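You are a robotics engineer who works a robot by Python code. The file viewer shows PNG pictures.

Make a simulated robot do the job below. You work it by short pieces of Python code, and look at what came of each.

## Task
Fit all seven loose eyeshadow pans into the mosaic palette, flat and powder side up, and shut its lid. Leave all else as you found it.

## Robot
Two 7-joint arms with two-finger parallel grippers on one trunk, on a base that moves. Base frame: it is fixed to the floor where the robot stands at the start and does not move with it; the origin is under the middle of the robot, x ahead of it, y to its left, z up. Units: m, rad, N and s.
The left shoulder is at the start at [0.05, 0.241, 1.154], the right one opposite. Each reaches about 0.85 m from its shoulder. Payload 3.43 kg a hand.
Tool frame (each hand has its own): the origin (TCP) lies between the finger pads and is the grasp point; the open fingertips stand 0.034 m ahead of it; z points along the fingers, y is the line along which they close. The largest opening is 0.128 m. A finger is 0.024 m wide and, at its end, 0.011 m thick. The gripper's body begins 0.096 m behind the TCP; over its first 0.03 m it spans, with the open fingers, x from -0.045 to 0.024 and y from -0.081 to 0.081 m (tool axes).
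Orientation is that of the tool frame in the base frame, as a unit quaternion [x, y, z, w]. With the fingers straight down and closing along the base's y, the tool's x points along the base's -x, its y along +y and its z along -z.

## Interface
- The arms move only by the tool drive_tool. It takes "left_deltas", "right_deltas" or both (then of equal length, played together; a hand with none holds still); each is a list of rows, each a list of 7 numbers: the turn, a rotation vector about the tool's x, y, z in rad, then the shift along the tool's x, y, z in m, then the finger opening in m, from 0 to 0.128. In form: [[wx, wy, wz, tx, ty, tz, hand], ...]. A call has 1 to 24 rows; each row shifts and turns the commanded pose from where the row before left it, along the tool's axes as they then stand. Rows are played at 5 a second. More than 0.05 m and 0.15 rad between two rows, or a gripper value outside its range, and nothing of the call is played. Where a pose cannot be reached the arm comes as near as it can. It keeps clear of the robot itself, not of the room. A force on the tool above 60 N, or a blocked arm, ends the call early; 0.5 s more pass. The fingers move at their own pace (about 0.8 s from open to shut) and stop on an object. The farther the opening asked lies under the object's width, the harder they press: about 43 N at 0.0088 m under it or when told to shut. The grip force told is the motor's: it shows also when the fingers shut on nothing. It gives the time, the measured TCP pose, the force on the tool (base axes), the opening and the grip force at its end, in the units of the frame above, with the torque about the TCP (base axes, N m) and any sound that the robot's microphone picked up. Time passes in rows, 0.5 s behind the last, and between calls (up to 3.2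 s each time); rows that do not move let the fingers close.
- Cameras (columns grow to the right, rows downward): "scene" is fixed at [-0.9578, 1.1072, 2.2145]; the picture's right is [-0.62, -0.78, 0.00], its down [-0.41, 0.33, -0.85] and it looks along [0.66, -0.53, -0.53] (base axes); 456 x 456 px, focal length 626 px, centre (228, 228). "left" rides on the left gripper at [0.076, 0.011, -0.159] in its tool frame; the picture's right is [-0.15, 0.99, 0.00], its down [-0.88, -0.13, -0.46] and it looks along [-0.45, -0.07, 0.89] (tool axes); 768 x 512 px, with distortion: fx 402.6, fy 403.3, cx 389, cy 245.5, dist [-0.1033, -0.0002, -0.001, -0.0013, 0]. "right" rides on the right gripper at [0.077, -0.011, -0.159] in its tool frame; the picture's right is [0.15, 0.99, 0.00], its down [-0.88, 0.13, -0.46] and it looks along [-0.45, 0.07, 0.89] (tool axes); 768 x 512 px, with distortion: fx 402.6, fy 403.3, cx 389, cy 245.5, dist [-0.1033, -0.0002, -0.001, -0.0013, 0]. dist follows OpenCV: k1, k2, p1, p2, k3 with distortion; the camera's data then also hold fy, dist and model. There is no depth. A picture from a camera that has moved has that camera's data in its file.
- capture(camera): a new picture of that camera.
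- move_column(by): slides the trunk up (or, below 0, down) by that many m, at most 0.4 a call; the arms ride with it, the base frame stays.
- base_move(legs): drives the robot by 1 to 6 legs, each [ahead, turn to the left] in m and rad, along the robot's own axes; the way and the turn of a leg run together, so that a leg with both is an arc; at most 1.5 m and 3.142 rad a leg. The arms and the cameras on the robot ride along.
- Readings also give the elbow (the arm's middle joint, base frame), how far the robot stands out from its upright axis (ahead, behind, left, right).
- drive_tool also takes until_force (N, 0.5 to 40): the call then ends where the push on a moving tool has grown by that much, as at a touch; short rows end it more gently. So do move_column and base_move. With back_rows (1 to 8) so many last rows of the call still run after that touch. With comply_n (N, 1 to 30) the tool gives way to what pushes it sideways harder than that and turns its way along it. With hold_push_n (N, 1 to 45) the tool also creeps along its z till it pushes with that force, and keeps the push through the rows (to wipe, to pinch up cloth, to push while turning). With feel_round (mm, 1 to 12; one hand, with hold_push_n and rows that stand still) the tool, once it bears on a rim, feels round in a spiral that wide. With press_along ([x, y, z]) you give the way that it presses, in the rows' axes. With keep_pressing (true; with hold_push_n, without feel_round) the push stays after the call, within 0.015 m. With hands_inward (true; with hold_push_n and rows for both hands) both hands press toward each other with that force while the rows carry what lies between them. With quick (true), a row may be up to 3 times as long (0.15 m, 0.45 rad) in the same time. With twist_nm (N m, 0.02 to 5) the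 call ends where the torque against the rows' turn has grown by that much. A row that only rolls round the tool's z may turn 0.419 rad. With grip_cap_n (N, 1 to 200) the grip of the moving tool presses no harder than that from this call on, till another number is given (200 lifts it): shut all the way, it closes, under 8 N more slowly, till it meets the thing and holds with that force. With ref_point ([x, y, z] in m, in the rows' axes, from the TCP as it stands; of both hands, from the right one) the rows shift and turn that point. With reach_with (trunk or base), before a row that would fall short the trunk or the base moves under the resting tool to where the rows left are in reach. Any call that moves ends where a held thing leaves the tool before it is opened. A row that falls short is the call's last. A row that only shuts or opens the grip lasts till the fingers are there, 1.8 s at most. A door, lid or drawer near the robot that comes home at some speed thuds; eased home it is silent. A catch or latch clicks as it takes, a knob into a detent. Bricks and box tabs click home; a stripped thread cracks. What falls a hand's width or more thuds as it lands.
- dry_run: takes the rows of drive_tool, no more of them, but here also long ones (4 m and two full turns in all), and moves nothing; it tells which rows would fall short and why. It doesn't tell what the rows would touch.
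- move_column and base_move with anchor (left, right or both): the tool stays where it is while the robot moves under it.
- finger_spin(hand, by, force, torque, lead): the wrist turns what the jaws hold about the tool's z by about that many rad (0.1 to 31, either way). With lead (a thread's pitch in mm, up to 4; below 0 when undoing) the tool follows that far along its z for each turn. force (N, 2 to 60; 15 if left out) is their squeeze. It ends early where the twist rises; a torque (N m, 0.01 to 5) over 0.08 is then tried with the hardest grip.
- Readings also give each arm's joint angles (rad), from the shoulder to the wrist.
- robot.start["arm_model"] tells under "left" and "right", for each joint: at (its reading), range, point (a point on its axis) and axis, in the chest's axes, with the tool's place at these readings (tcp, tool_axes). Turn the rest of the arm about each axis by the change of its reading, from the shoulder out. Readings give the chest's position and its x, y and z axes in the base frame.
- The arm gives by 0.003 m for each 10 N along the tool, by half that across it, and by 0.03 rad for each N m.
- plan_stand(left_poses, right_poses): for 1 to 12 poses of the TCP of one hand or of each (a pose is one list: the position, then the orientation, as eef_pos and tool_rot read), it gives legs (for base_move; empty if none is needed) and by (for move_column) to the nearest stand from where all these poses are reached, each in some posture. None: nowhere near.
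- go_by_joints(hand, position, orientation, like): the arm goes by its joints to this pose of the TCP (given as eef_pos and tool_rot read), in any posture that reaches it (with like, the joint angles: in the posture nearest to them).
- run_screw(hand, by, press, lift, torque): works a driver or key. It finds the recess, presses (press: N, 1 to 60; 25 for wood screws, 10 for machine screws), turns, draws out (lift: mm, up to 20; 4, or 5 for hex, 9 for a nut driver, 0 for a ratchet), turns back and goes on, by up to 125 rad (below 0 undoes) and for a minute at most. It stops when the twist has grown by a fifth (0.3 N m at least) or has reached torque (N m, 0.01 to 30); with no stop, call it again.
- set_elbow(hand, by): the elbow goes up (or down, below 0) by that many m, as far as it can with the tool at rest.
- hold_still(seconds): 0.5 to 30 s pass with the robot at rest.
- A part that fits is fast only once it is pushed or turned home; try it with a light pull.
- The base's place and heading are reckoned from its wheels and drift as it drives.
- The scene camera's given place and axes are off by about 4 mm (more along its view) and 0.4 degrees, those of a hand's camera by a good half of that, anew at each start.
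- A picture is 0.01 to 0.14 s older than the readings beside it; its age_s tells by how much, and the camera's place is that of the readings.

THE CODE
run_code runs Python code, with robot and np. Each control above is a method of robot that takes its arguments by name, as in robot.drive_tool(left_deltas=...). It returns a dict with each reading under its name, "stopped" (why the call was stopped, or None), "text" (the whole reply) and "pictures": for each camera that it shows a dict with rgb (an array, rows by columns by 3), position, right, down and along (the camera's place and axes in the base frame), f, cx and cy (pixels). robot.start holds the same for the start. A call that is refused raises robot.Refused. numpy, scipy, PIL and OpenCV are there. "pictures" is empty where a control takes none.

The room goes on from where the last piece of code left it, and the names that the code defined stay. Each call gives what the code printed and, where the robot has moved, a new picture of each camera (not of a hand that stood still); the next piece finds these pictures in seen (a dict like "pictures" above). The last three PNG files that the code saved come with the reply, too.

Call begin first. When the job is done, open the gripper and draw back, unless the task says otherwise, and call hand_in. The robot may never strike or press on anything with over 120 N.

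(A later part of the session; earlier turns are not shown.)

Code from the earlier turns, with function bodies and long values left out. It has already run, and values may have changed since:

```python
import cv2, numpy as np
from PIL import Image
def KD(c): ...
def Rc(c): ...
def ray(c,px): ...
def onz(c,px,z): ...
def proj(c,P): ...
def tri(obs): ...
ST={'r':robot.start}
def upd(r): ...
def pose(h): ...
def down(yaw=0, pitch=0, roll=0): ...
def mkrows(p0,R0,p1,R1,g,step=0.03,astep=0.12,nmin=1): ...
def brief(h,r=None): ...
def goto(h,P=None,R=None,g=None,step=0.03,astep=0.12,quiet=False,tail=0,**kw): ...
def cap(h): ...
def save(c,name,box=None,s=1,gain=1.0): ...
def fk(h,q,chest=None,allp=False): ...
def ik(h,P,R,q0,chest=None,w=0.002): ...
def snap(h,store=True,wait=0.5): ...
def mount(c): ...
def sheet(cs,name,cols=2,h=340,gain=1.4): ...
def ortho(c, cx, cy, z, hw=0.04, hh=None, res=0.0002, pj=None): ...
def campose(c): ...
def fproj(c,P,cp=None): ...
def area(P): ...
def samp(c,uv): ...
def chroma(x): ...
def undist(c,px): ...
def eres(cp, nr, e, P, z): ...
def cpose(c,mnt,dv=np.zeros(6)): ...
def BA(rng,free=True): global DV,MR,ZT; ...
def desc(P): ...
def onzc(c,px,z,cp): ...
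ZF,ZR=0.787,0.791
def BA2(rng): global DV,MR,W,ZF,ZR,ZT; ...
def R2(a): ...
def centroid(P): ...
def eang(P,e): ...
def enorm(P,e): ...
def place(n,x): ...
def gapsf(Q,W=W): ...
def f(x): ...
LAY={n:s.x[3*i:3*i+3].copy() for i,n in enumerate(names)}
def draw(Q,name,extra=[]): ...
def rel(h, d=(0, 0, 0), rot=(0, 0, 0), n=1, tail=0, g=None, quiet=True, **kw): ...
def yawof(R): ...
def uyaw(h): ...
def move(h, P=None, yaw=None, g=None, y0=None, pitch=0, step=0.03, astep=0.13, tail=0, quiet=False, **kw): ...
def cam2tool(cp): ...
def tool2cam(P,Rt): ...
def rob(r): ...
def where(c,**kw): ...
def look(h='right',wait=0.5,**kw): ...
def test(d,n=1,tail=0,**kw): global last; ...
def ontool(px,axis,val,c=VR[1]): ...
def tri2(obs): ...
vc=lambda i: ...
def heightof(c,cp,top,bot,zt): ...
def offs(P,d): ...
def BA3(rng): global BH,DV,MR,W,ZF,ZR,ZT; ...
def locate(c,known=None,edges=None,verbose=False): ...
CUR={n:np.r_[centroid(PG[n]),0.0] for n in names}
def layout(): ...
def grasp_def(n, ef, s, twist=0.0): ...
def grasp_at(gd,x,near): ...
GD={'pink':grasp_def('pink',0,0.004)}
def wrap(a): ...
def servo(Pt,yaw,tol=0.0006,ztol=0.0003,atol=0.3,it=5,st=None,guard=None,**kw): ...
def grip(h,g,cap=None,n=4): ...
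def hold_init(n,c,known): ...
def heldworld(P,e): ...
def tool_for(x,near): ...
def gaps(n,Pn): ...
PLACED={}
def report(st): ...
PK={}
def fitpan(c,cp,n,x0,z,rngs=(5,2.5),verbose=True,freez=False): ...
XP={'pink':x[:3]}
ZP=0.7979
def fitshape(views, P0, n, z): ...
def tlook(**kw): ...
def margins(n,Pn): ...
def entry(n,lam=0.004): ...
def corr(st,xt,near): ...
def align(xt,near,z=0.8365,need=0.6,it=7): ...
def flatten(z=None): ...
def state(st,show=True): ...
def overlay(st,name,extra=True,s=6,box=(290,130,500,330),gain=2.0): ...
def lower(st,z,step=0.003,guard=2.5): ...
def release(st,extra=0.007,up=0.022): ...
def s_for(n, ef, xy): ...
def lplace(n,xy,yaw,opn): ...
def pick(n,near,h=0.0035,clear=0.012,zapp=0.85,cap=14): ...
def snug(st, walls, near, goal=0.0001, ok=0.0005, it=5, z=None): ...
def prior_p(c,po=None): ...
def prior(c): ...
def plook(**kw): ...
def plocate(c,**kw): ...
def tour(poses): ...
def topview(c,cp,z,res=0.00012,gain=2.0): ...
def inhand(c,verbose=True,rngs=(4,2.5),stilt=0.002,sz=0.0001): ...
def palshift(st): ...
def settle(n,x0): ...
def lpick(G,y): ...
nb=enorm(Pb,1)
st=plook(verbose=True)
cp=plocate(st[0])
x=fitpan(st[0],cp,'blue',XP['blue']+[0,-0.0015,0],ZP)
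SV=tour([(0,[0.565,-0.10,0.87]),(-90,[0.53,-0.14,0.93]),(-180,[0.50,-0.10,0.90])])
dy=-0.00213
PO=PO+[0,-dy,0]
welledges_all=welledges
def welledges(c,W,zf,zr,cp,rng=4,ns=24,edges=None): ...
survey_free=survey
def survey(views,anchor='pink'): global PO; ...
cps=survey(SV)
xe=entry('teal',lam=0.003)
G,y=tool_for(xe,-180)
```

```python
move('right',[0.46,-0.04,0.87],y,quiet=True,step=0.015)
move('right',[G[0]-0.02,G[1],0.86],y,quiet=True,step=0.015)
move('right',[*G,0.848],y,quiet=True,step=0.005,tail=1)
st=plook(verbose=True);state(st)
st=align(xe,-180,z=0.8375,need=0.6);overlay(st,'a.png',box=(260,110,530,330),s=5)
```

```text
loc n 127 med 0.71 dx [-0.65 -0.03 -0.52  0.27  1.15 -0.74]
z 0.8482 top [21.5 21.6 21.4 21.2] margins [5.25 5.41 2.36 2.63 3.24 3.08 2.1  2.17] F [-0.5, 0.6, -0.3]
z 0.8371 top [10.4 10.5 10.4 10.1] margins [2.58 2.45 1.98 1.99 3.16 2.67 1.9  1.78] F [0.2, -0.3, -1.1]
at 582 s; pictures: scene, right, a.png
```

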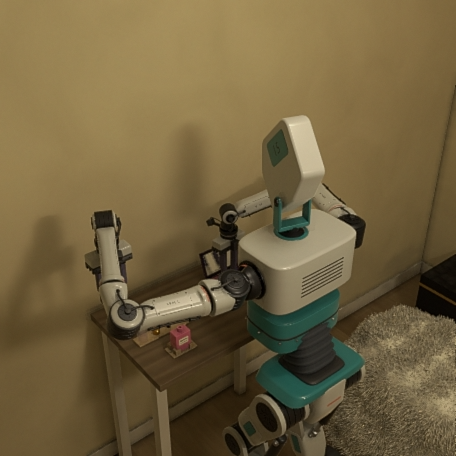

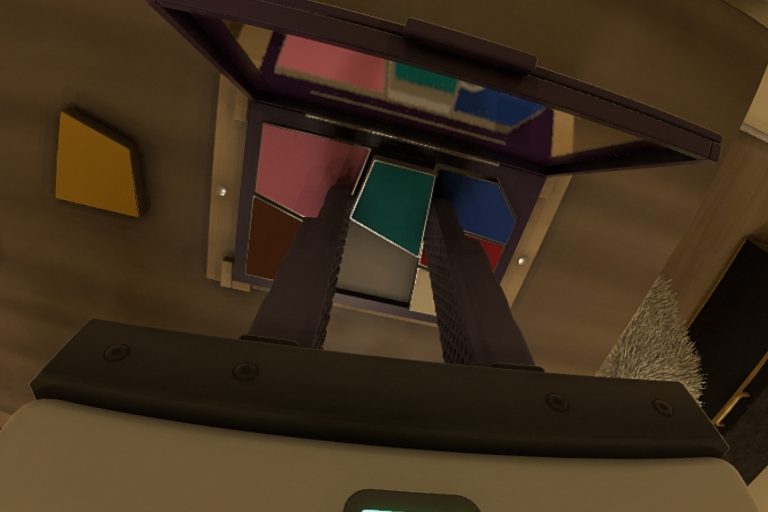

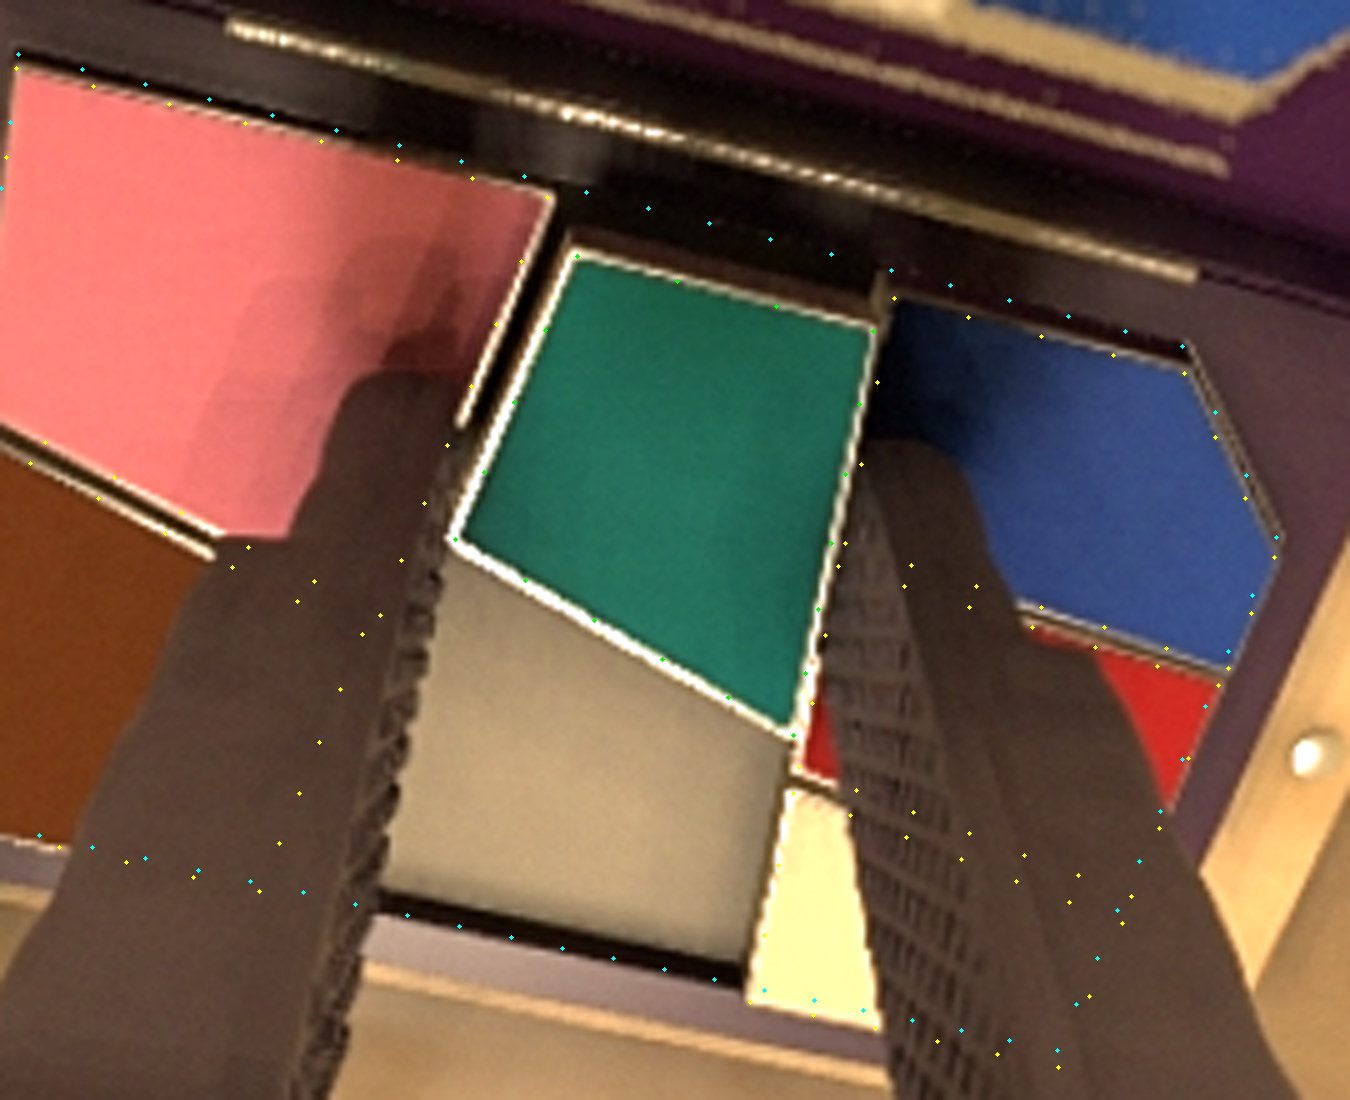

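```python
print(st[0]['tcp'],st[1])
st=lower(st,0.8322,step=0.002,guard=2.2);print(st[0]['tcp'],st[1])
overlay(st,'a.png',box=(260,110,530,330),s=5)
```

```text
[ 0.5586 -0.1038  0.8377] [ 0.5566 -0.104   0.8371]
z 0.8347 top [8.  8.1 7.9 7.7] margins [2.82 2.7  2.43 2.45 2.76 2.29 2.34 2.23] F [0.2, 0.3, 0.6]
z 0.8318 top [5.2 5.3 5.1 4.9] margins [3.7  3.57 3.15 3.16 2.28 1.8  3.07 2.95] F [-0.1, -0.7, 0.1]
[ 0.557  -0.1023  0.832 ] [ 0.5555 -0.1029  0.8318]
at 585 s; pictures: scene, right, a.png
```

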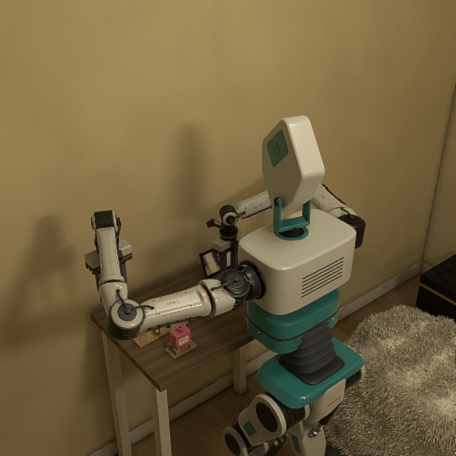

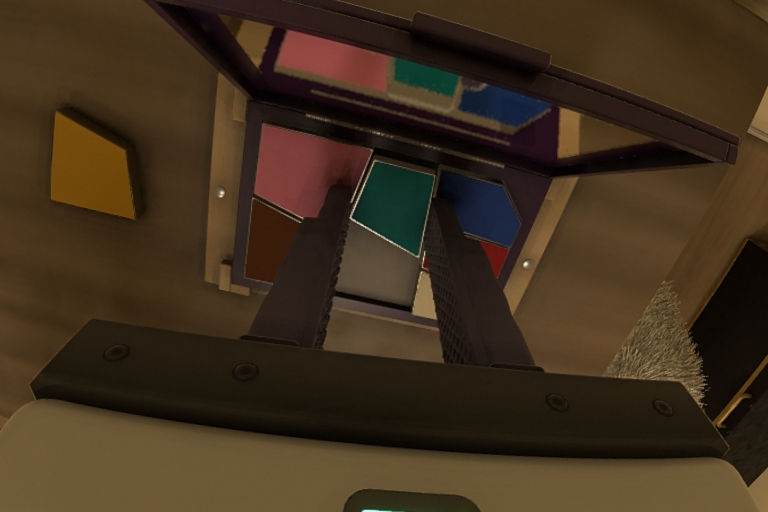

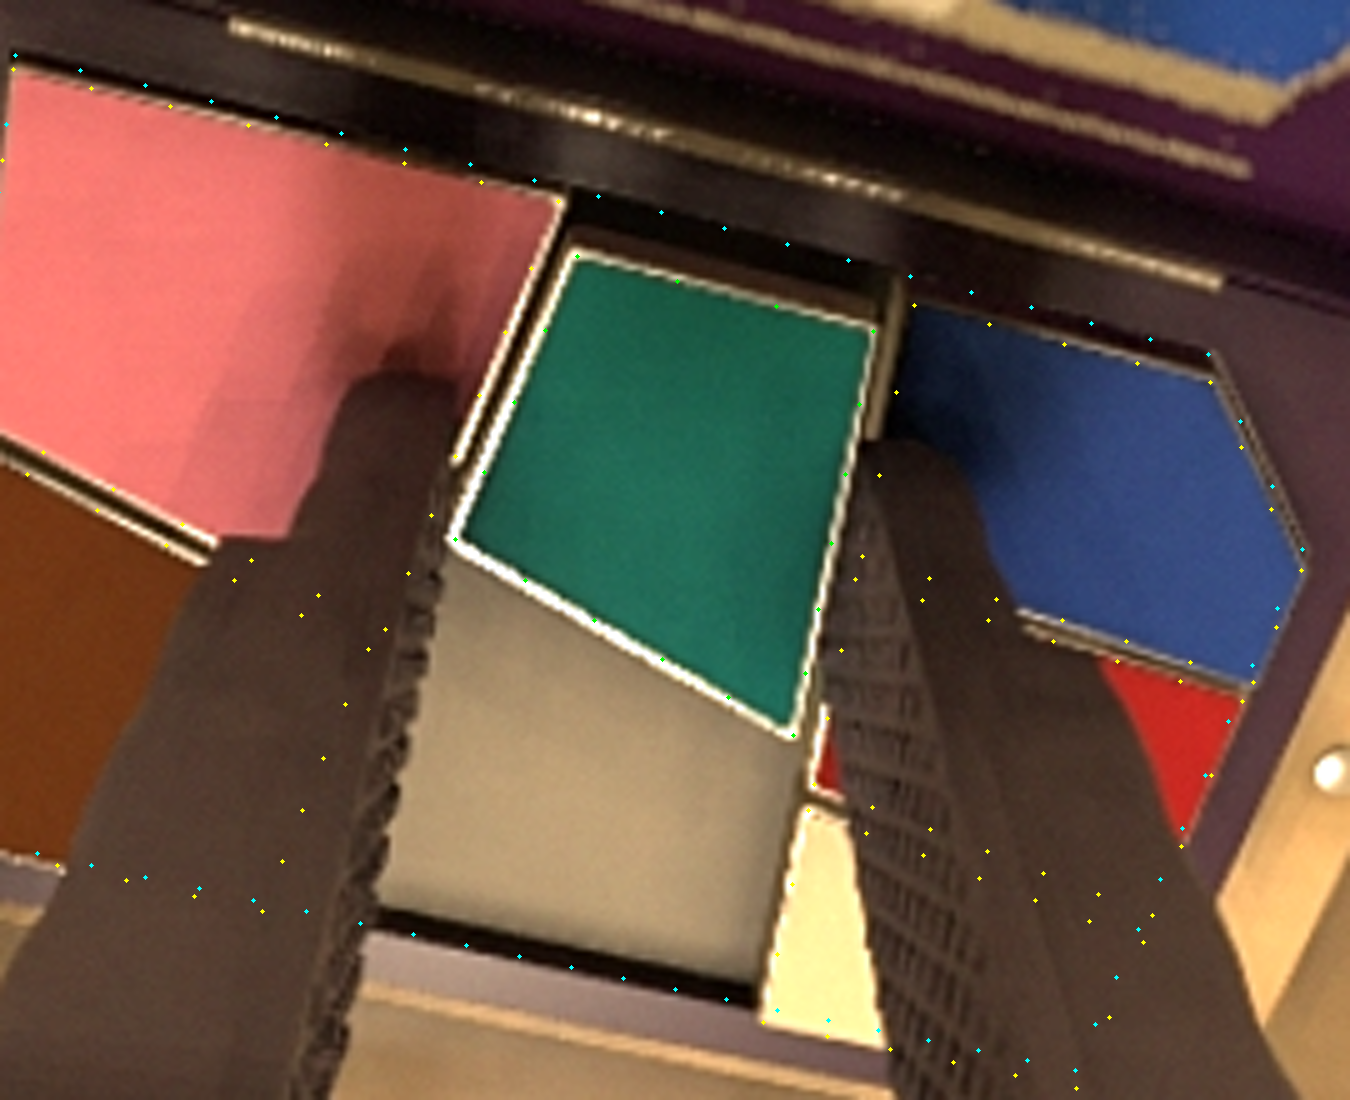

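```python
release(st,extra=0.006)
move('right',[0.53,-0.10,0.875],-180,quiet=True)
SV=tour([(-180,[0.50,-0.10,0.90]),(-90,[0.53,-0.14,0.93]),(0,[0.565,-0.10,0.87])])
cps=survey(SV);Image.fromarray(topview(SV[2],cps[2],ZR)).save('a.png')
```

```text
right pos [ 0.557  -0.1023  0.832 ] ypr [-173.93    0.01   -0.11] F [0.7, 0.8, 0.4] T [-0.01, 0.01, -0.01] w 0.0448 gf 0.0 stop None t 586.7
survey med 0.13 well pts [10, 10] PO mm/mrad [ 0.61 -0.55  1.99]
pink z 0.7984 margins [0.75 0.76 0.19 0.17 1.42 2.03 1.82 1.88]
brown z 0.7969 margins [ 1.53  1.19 -0.57 -0.31  1.88  1.82]
blue z 0.7983 margins [0.9  0.85 1.39 1.33 0.46 0.51 1.58 1.23 3.37 3.4 ]
red z 0.7978 margins [0.29 0.69 1.23 1.58 2.25 2.67 3.23 3.4 ]
cream z 0.7981 margins [ 0.35  0.25  0.18 -0.08  2.68  2.25]
teal z 0.7979 margins [3.34 3.15 3.4  3.37 1.99 1.46 3.38 3.22]
re-anchored by 0.08
pink [0.67 0.67 0.19 0.17 1.42 2.03 1.82 1.88]
brown [ 1.53  1.19 -0.65 -0.39  1.88  1.82]
blue [0.96 0.91 1.39 1.33 0.54 0.59 1.58 1.23 3.37 3.4 ]
red [0.38 0.77 1.23 1.58 2.25 2.67 3.23 3.4 ]
cream [ 0.43  0.33  0.17 -0.08  2.68  2.25]
teal [3.34 3.15 3.4  3.37 1.99 1.46 3.38 3.22]
at 598 s; pictures: scene, right, a.png
```

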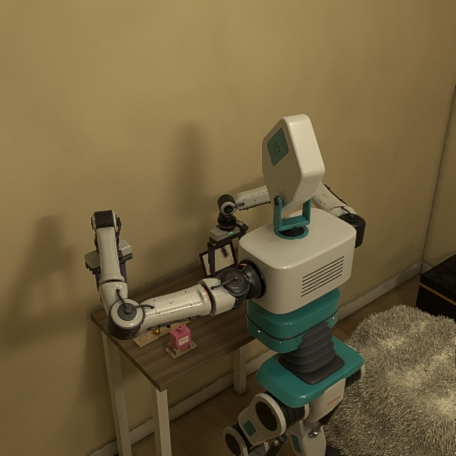

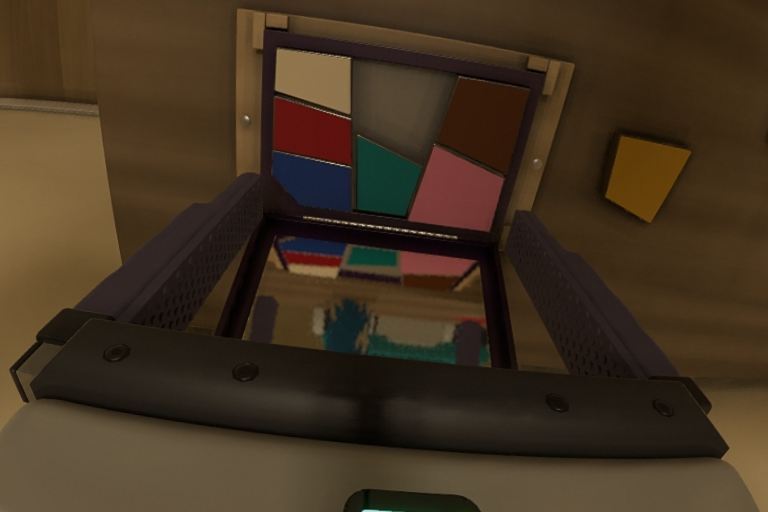

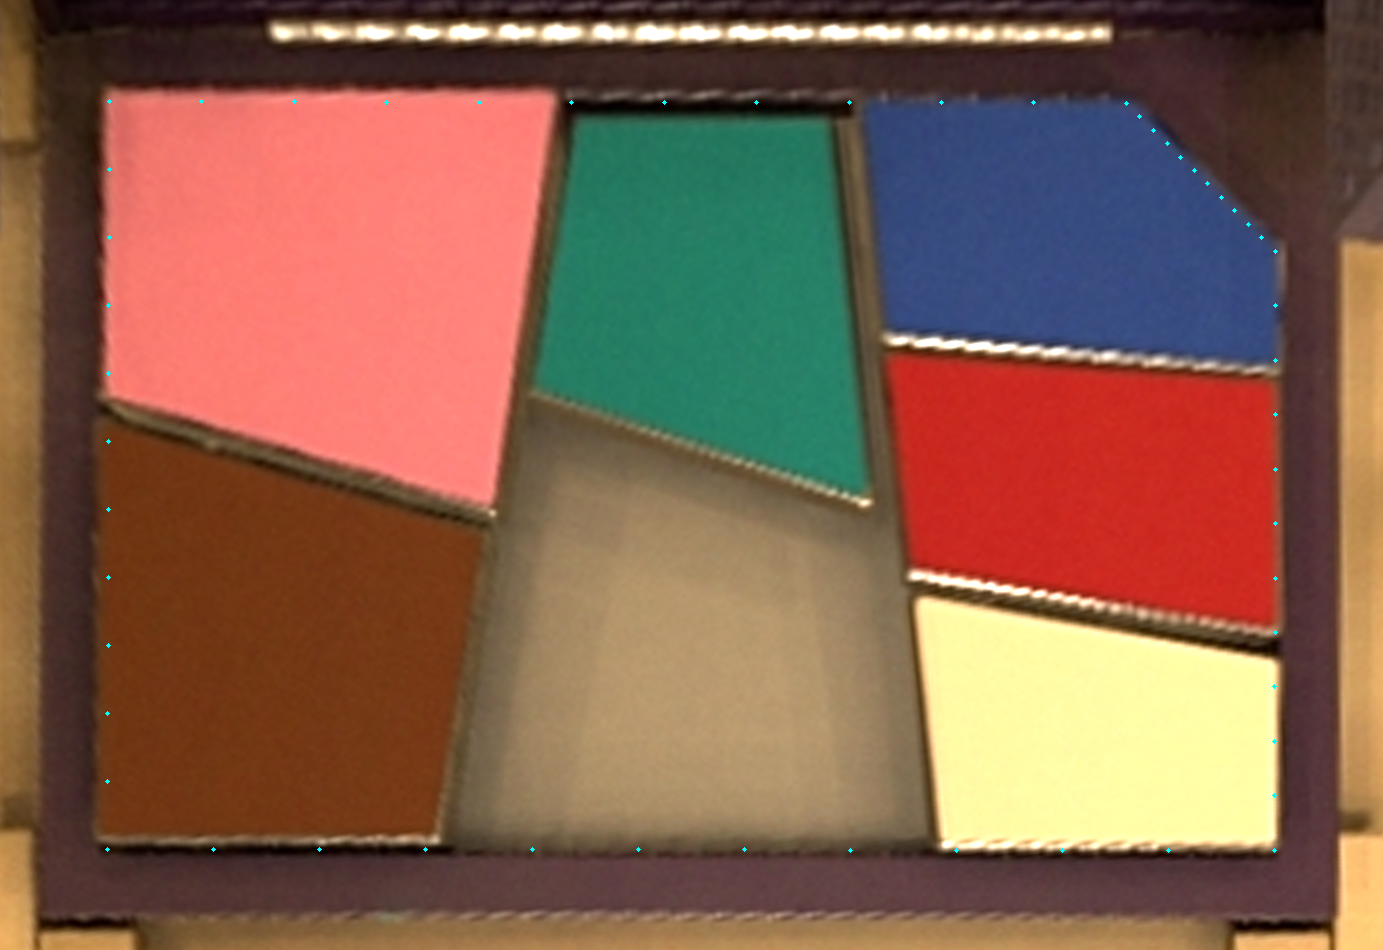

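```python
Pt=PLACED['teal'];mid=(Pt[2]+Pt[3])/2;nt=enorm(Pt,2);T0=mid+nt*0.016+[0,-0.002];print(T0,nt)
move('right',[*T0,0.88],-108,g=0.0,quiet=True,step=0.01);grip('right',0.0,cap=10)
move('right',[*T0,0.84],-108,quiet=True,step=0.008)
PK.pop('teal')
st=servo([*T0,0.835],-108,tol=0.0012,ztol=0.001,atol=0.6,st=plook(),known=PK)
r=rel('right',(0,0,0.825-st[1][2]),n=14,until_force=3,quiet=False)
def tealstate():
    st=plook();x=fitpan(st[0],plocate(st[0]),'teal',XP['teal'],ZP,verbose=False,rngs=(4,2.5));XP['teal']=x[:3];PLACED['teal']=place('teal',x)
    m=margins('teal',PLACED['teal']);d=(st[1][:2]-PLACED['teal'][2])@enorm(PLACED['teal'],2)
    print('tool',st[1],'dist to edge %.1f'%(d*1000),'margins',np.round(m*1000,2),'pal',palshift(st),ST['r']['right_force']);return st,m,d
st,m,d=tealstate()
for k in range(7):
    if m[:2].max()<0.0007: break
    stp=np.clip(d-0.0112,0,0.004)+min(m[:2].mean(),0.0015)*0.8
    r=rel('right',(*(-nt*stp),0),n=4,until_force=2.5);st,m,d=tealstate()
    if r['stopped']: print('stop');break
overlay(st,'a.png',box=(220,60,560,330),s=4)
```

```text
[ 0.529  -0.1005] [-0.9467  0.3221]
right pos [ 0.5289 -0.0999  0.8799] ypr [-108.39   -0.2     0.28] F [0.2, -0.1, -0.8] T [-0.01, -0.01, -0.01] w 0.0498 gf 0.1 stop None t 603.4
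servo 2 err mm [0.35 0.73 0.47] ypr err [ 0.16  0.13 -0.33] F [0.0, 0.0, 0.2]
right pos [ 0.5294 -0.1021  0.8251] ypr [-107.82    0.14   -0.19] F [-1.1, -0.6, 0.4] T [0.0, 0.01, 0.02] w 0.0 gf 9.5 stop None t 611.2
tool [ 0.529  -0.1013  0.8248] dist to edge 15.2 margins [3.17 3.5  3.18 3.64 1.76 1.78 2.87 3.02] pal [ 0.64 -0.26] [0.3, 0.6, 0.0]
tool [ 0.5339 -0.1023  0.8247] dist to edge 11.1 margins [2.16 2.52 2.97 3.49 1.66 1.73 2.65 2.81] pal [ 0.66 -0.87] [0.3, -0.7, -0.1]
tool [ 0.5347 -0.1029  0.8248] dist to edge 11.1 margins [1.36 1.82 2.48 3.11 1.85 2.02 2.11 2.33] pal [ 1.01 -0.36] [0.0, 0.4, 0.2]
tool [ 0.5359 -0.1038  0.8258] dist to edge 10.9 margins [0.32 0.31 2.26 2.41 2.21 1.87 2.12 2.08] pal [0.87 0.4 ] [-0.7, 0.6, -0.1]
at 616 s; pictures: scene, right, a.png
```

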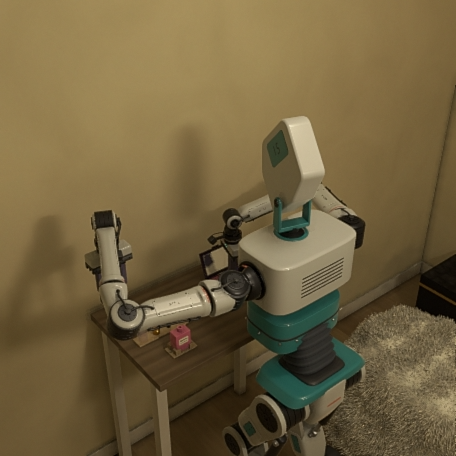

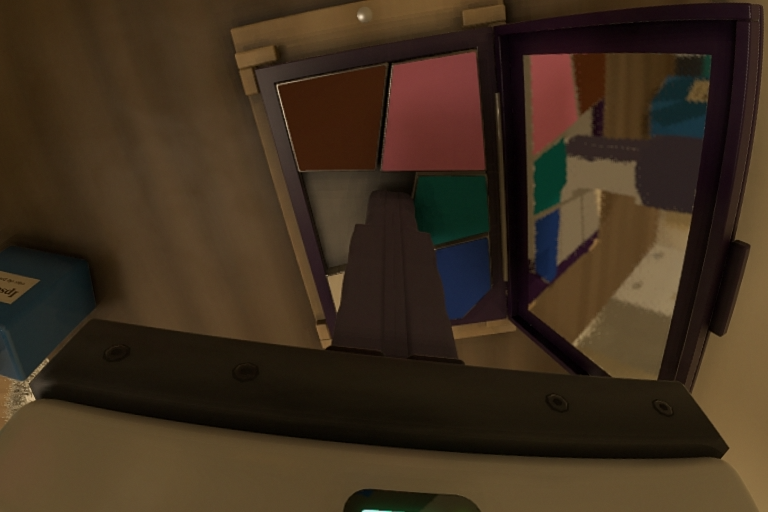

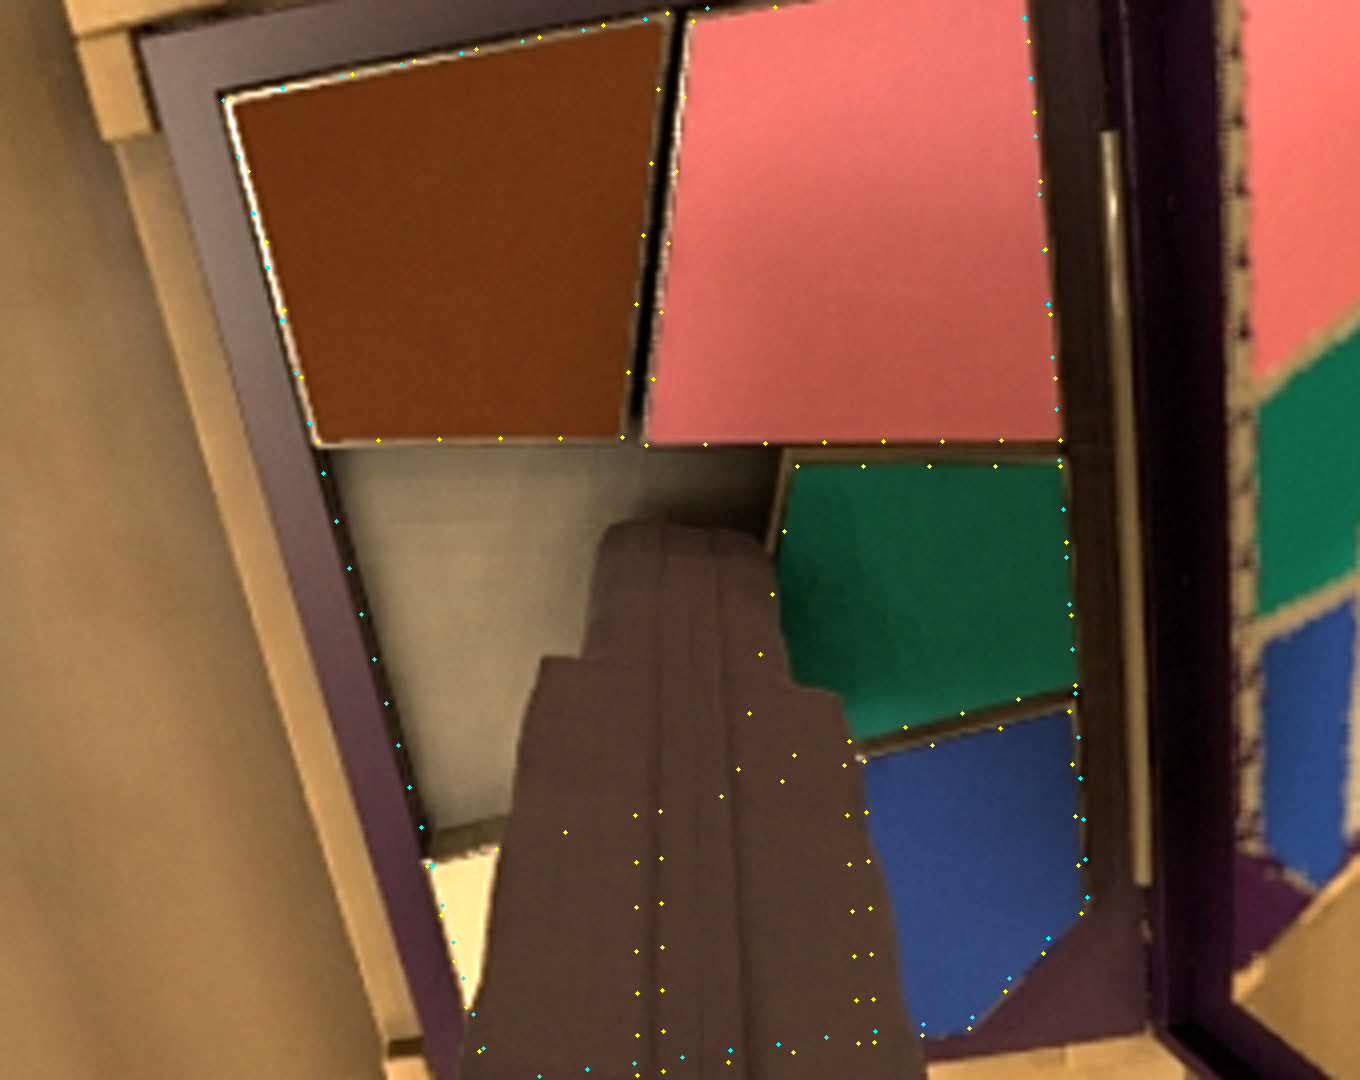

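```python
rel('right',(*(nt*0.005),0),n=3);rel('right',(0,0,0.035),n=6);PK['teal']=(PLACED['teal'],ZP)
SV=tour([(-108,[0.53,-0.12,0.90]),(-180,[0.50,-0.10,0.90]),(0,[0.565,-0.10,0.87])])
cps=survey(SV);Image.fromarray(topview(SV[2],cps[2],ZR)).save('a.png')
xe=entry('yellow',lam=0.001)
print(grasp_at(GD['yellow'],CUR['yellow'],-90))
move('right',[0.53,-0.05,0.95],0,quiet=True,g=0.068)
move('right',[0.535,0.06,0.95],-90,quiet=True)
cY=pick('yellow',-90,h=0.0043)
```

```text
survey med 0.14 well pts [10] PO mm/mrad [ 0.84 -0.38  0.97]
pink z 0.7982 margins [0.53 0.64 0.1  0.23 1.88 2.14 1.77 1.95]
brown z 0.7968 margins [ 1.47  1.15 -0.55 -0.26  1.95  1.77]
blue z 0.7984 margins [0.84 0.88 1.23 1.29 0.53 0.64 1.54 1.3  2.47 2.27]
red z 0.7978 margins [0.35 0.79 1.3  1.54 2.21 2.63 2.07 2.04]
cream z 0.7979 margins [0.3  0.24 0.29 0.09 2.64 2.21]
teal z 0.7978 margins [0.05 0.22 2.26 2.49 2.14 1.89 2.05 2.07]
re-anchored by -0.08
pink [0.61 0.72 0.1  0.23 1.88 2.14 1.77 1.95]
brown [ 1.47  1.15 -0.47 -0.18  1.95  1.77]
blue [0.78 0.82 1.23 1.29 0.45 0.56 1.54 1.3  2.47 2.27]
red [0.27 0.71 1.3  1.54 2.21 2.63 2.07 2.04]
cream [0.22 0.16 0.29 0.09 2.64 2.21]
teal [0.05 0.22 2.26 2.49 2.14 1.89 2.05 2.07]
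entry offset [ 0.87  0.15 -0.03] margins [1.67 1.48 1.93 1.89 1.77 1.62 2.44 2.49 2.21 2.14 1.7  1.56]
(array([0.5404, 0.071 ]), np.float64(-89.84123766130007))
yellow [20 20 20 20] med 0.09 x [0.5362 0.0617] -3.5 z 0.7893
servo 1 err mm [-0.33 -1.24 -0.14] ypr err [ 0.13 -0.    0.04] F [-0.3, -0.2, -0.2]
servo 1 err mm [ 0.09  0.75 -0.29] ypr err [0.13 0.01 0.03] F [0.6, -0.1, -0.2]
right pos [0.541  0.0727 0.8177] ypr [-89.84   0.16   0.  ] F [-0.2, -0.3, 0.3] T [-0.03, 0.01, 0.0] w 0.054 gf 10.7 stop None t 644.9
inhand [20 12 20 20] edge res [-0.02 -0.31 -0.02 -0.08] d mm [-0.03 -0.25  0.01] deg [-0.    0.14 -0.02] t [-0.0101 -0.0046  0.0285]
width 0.054 expected 0.05428222227877527
at 647 s; pictures: scene, right, a.png, b.png
```

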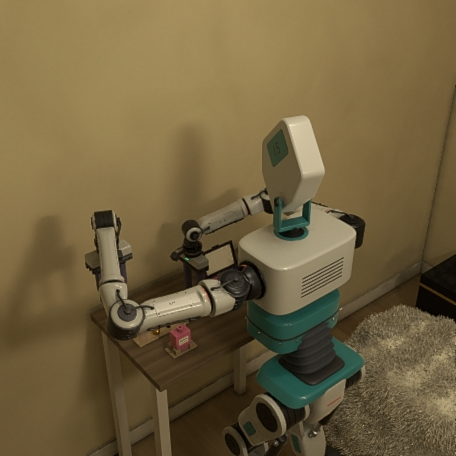

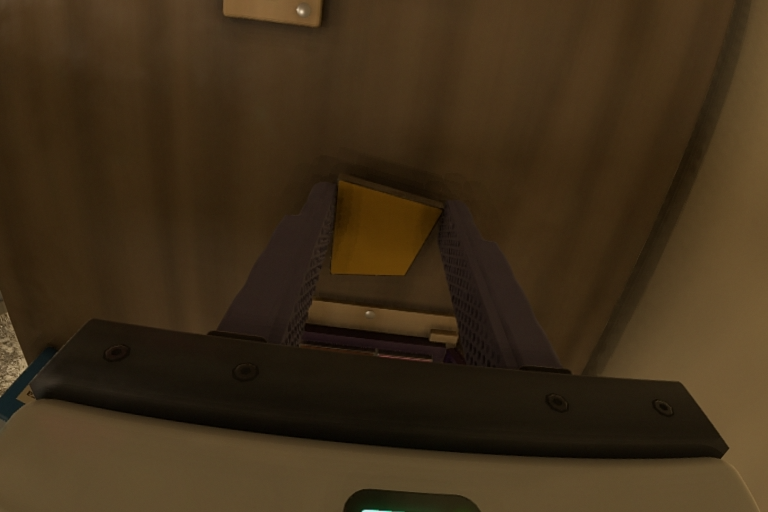

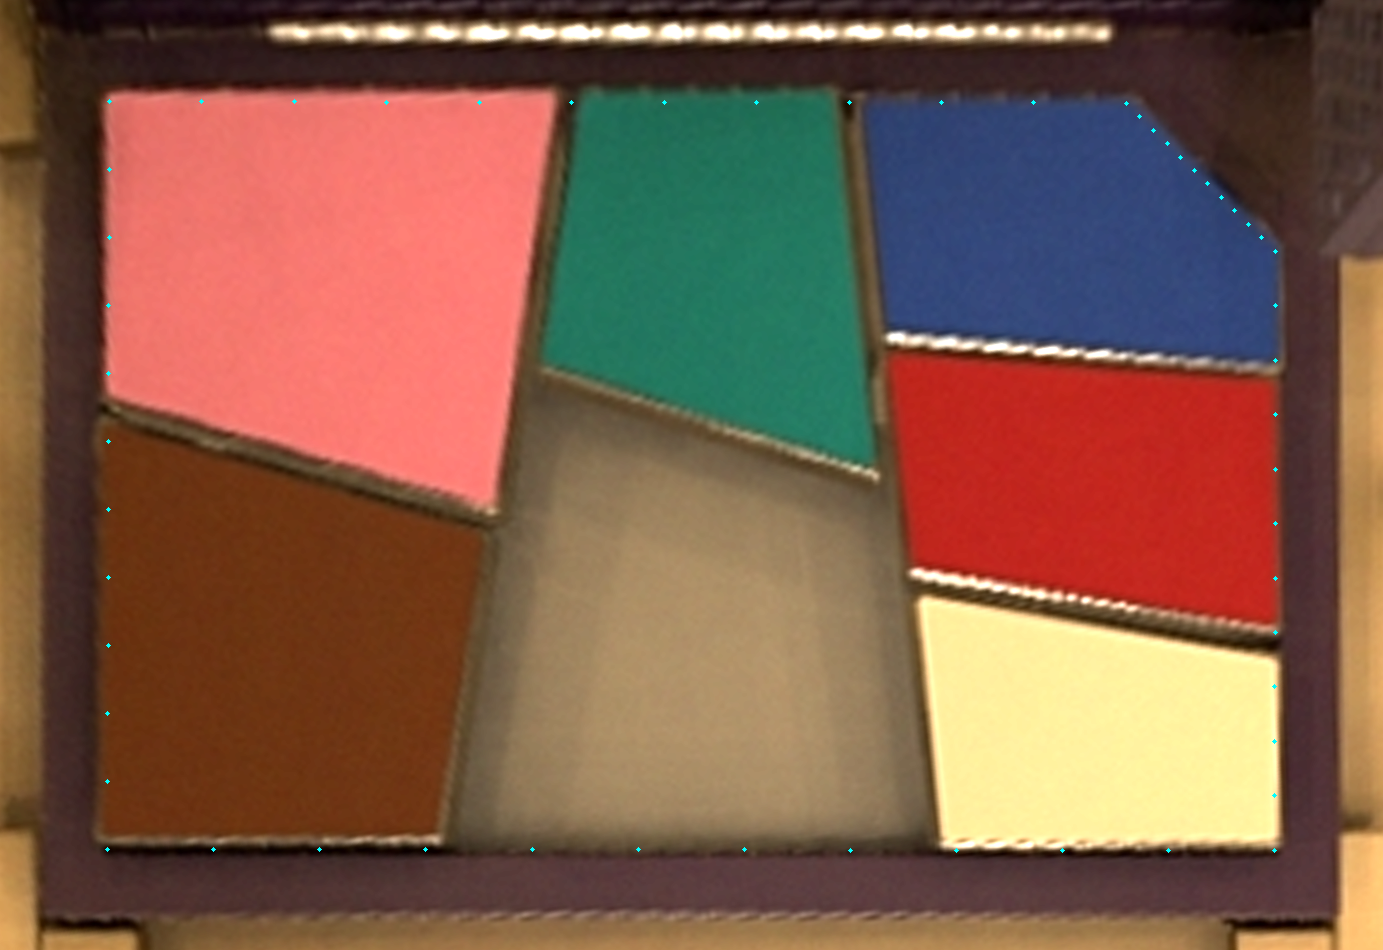

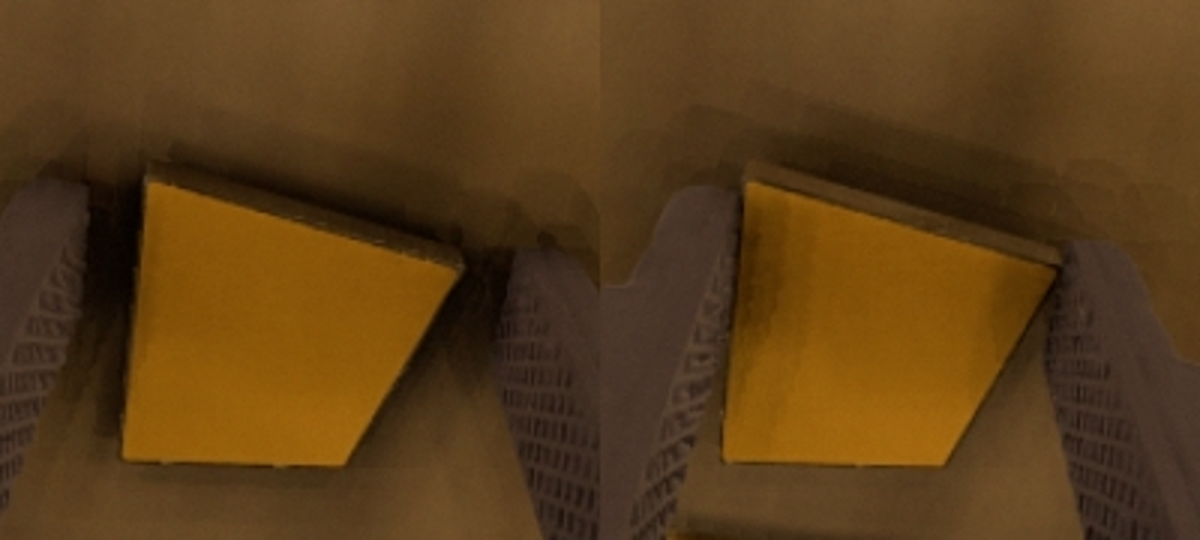

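```python
G,y=tool_for(xe,-90);print(G,y)
move('right',[0.525,0.03,0.855],y,quiet=True,step=0.012)
move('right',[*G,0.855],y,quiet=True,step=0.012)
move('right',[*G,0.846],y,quiet=True,step=0.004,tail=1)
st=plook(verbose=True);state(st)
st=align(xe,-90,z=0.8375,need=0.7,it=8);overlay(st,'a.png',box=(260,70,530,330),s=4.5)
```

```text
[ 0.5249 -0.0921] -90.11353618141364
   loc n 200 med 0.19 dx [-0.03 -0.18 -0.46  0.51  0.57  0.5 ]
z 0.8474 top [20.9 21.  21.  20.9] margins [1.07 0.79 2.88 2.78 2.67 2.45 1.73 1.71 3.11 3.03 1.02 0.85] F [0.1, 0.8, -0.2]
z 0.8364 top [10.  10.  10.1 10.1] margins [ 1.9   1.61  3.6   3.51  2.15  1.92  0.79  0.77  3.83  3.75  0.09 -0.09] F [-0.8, 0.8, -0.5]
z 0.8370 top [10.7 10.7 10.6 10.6] margins [1.01 0.71 0.39 0.29 1.96 1.73 4.22 4.2  0.62 0.54 3.51 3.34] F [-0.2, -0.5, -1.0]
z 0.8381 top [11.7 11.8 11.7 11.7] margins [0.79 0.55 0.79 0.71 2.25 2.06 3.85 3.86 1.04 0.97 3.12 2.97] F [-0.3, -0.8, -0.3]
z 0.8377 top [11.3 11.3 11.3 11.3] margins [2.89 2.62 1.87 1.79 0.68 0.47 2.24 2.23 2.11 2.03 1.53 1.35] F [0.3, 0.0, 0.0]
z 0.8374 top [11.  11.  11.1 11.1] margins [2.13 1.85 2.46 2.37 1.57 1.35 1.87 1.85 2.69 2.6  1.16 0.99] F [0.3, 0.1, -0.4]
z 0.8365 top [10.1 10.1 10.2 10.1] margins [1.63 1.35 1.93 1.84 1.86 1.64 2.52 2.51 2.16 2.08 1.81 1.64] F [0.6, -0.8, -0.3]
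z 0.8386 top [12.1 12.3 12.3 12.2] margins [ 0.28 -0.02  2.09  1.99  3.16  2.92  2.73  2.7   2.31  2.24  2.02  1.85] F [-0.1, -0.7, -0.4]
z 0.8373 top [10.9 11.  11.  10.9] margins [1.13 0.88 1.28 1.2  2.1  1.9  3.28 3.28 1.52 1.45 2.56 2.4 ] F [0.1, 0.3, -0.8]
at 669 s; pictures: scene, right, a.png
```

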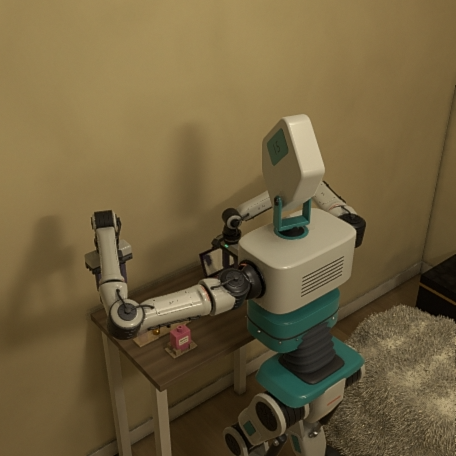

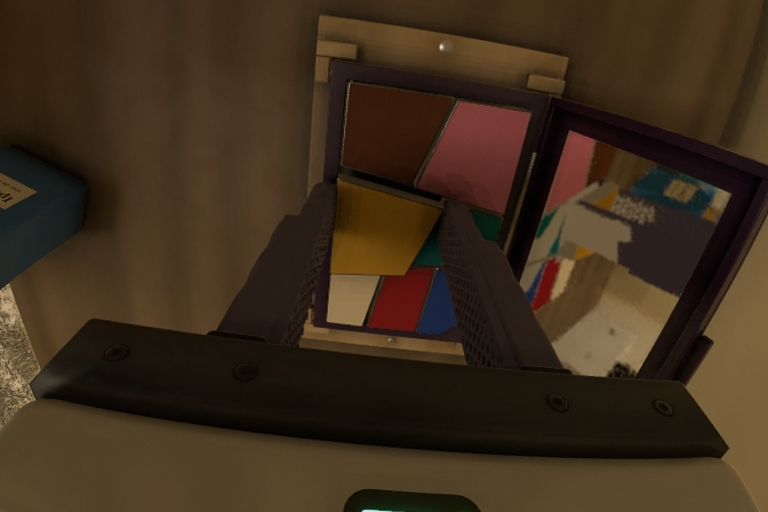

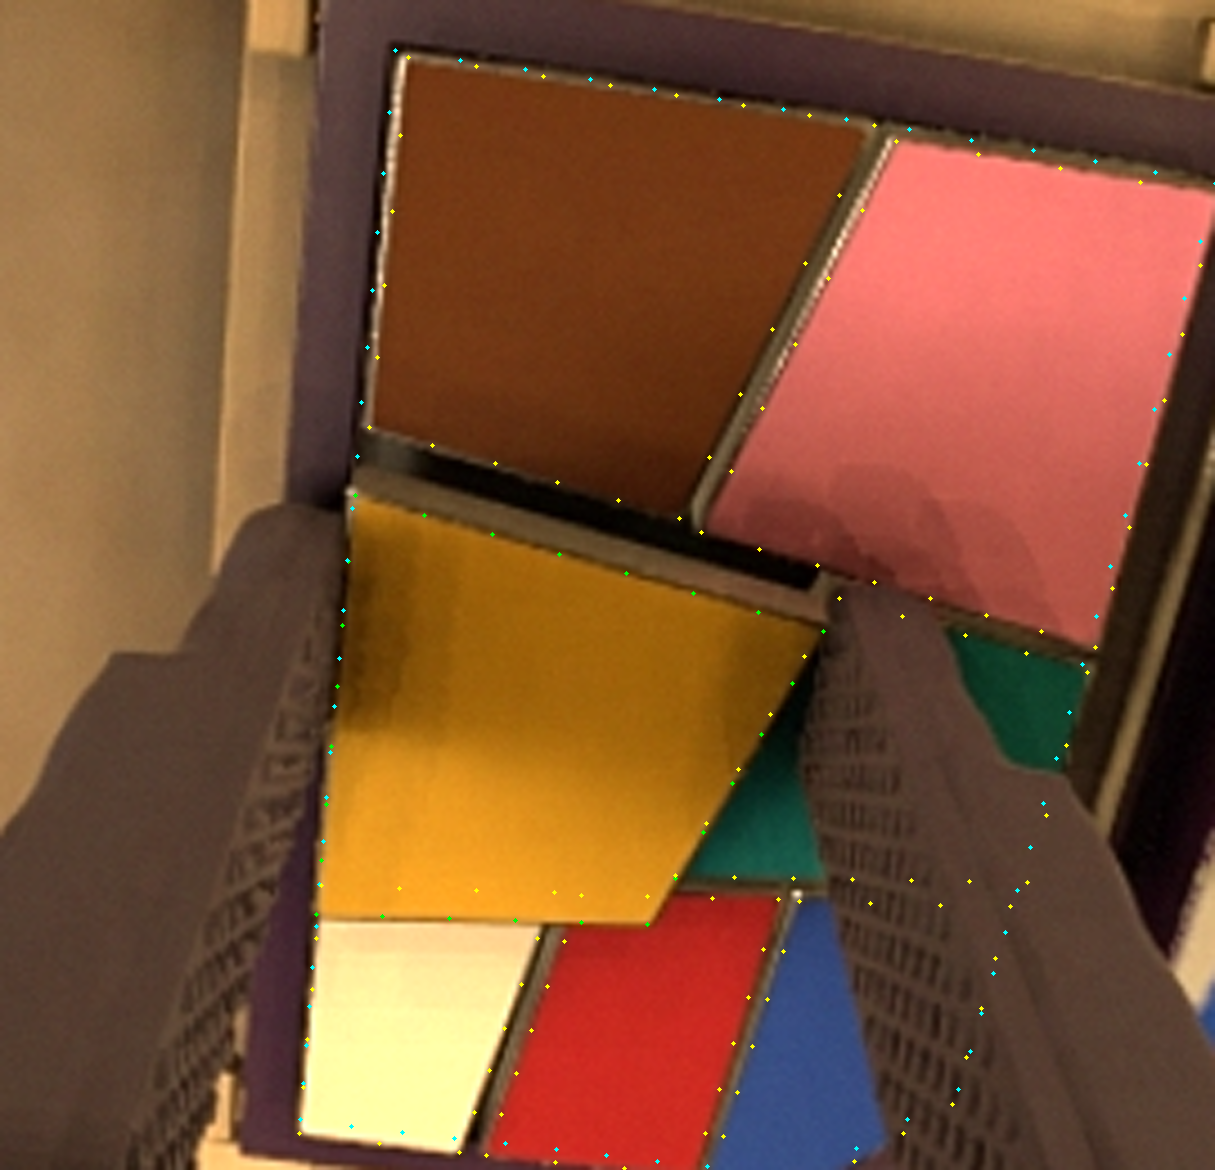

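```python
def lower2(st,xt,near,z,step=0.0018,g=0.45,guard=2.2,it=9):
    for k in range(it):
        x,m=state(st,False);dz=min(step,st[1][2]-z)
        if dz<0.0005: break
        if m.min()<0.0006 and st[1][2]>0.8345: dz=0
        d,rv=corr(st,xt,near);d=d*g;d[2]=-dz
        r=rel('right',d,n=4,until_force=guard);st=plook();state(st)
        if r['stopped']: print('STOP',r['right_force']);break
    return st
st=lower2(st,xe,-90,0.8321);print(st[0]['tcp'],st[1])
overlay(st,'a.png',box=(260,70,530,330),s=4.5)
```

```text
z 0.8364 top [10.  10.   9.9  9.9] margins [2.19 1.94 2.36 2.29 1.46 1.27 1.92 1.93 2.61 2.53 1.2  1.04] F [0.1, 0.4, -0.4]
z 0.8349 top [8.4 8.5 8.5 8.5] margins [2.81 2.52 1.96 1.87 0.8  0.57 2.18 2.16 2.19 2.1  1.49 1.3 ] F [-0.5, 0.1, 0.1]
STOP [0.1, -0.7, 0.2]
[ 0.5275 -0.0931  0.8352] [ 0.5261 -0.0919  0.8349]
at 673 s; pictures: scene, a.png
```

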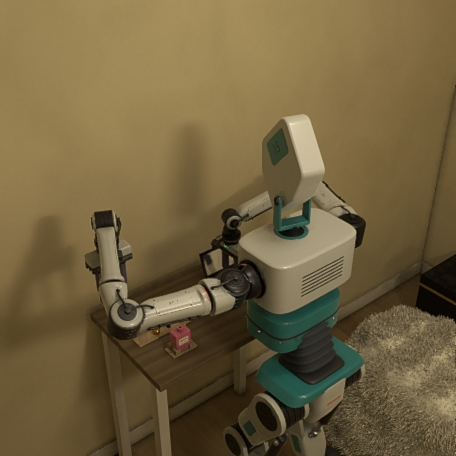

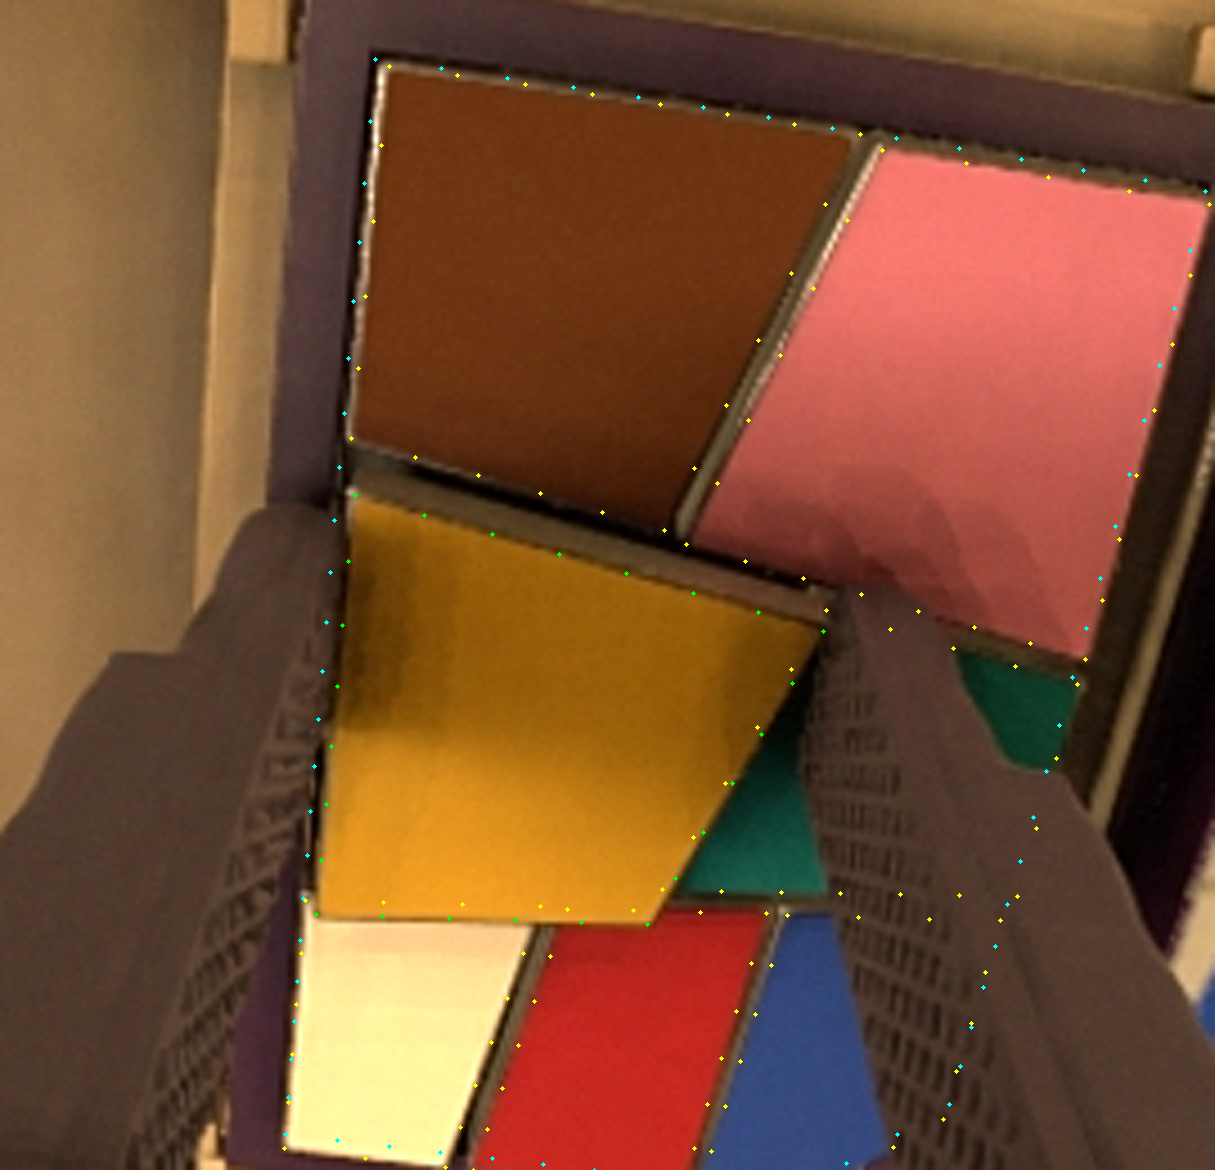

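```python
rel('right',(-0.0006,0,0.001),n=3);st=plook();state(st)
xe2=xe+[-0.0003,0,0]
for k in range(5):
    x,m=state(st,False)
    if m[4:6].min()>0.0013 and m.min()>0.0008: break
    d,rv=corr(st,xe2,-90);d*=0.6;d[2]=np.clip(0.8358-st[1][2],-0.0005,0.0005);rel('right',d,n=3);st=plook();state(st)
st=lower2(st,xe2,-90,0.8321,g=0.25,guard=2.5);print(st[0]['tcp'],st[1])
overlay(st,'a.png',box=(260,70,530,330),s=4.5)
```

```text
z 0.8349 top [8.5 8.5 8.6 8.6] margins [1.97 1.68 2.99 2.89 1.89 1.66 1.39 1.37 3.21 3.13 0.68 0.51] F [0.1, -0.1, -0.2]
z 0.8367 top [10.3 10.4 10.4 10.4] margins [2.04 1.8  1.26 1.19 1.25 1.06 3.05 3.06 1.51 1.44 2.33 2.17] F [1.0, 0.3, -1.0]
z 0.8356 top [9.2 9.2 9.3 9.2] margins [1.28 1.04 2.07 1.99 2.2  2.01 2.45 2.46 2.31 2.24 1.73 1.57] F [0.2, -1.0, -1.0]
z 0.8338 top [7.4 7.5 7.5 7.4] margins [1.25 0.94 2.54 2.43 2.41 2.17 2.04 2.01 2.75 2.67 1.34 1.16] F [-0.7, 0.8, 0.0]
z 0.8323 top [5.8 5.9 5.9 5.9] margins [0.57 0.3  1.51 1.42 2.7  2.48 3.22 3.21 1.74 1.67 2.5  2.34] F [0.6, 0.2, -0.4]
[ 0.5246 -0.0936  0.8322] [ 0.5238 -0.0926  0.8323]
at 680 s; pictures: scene, a.png
```

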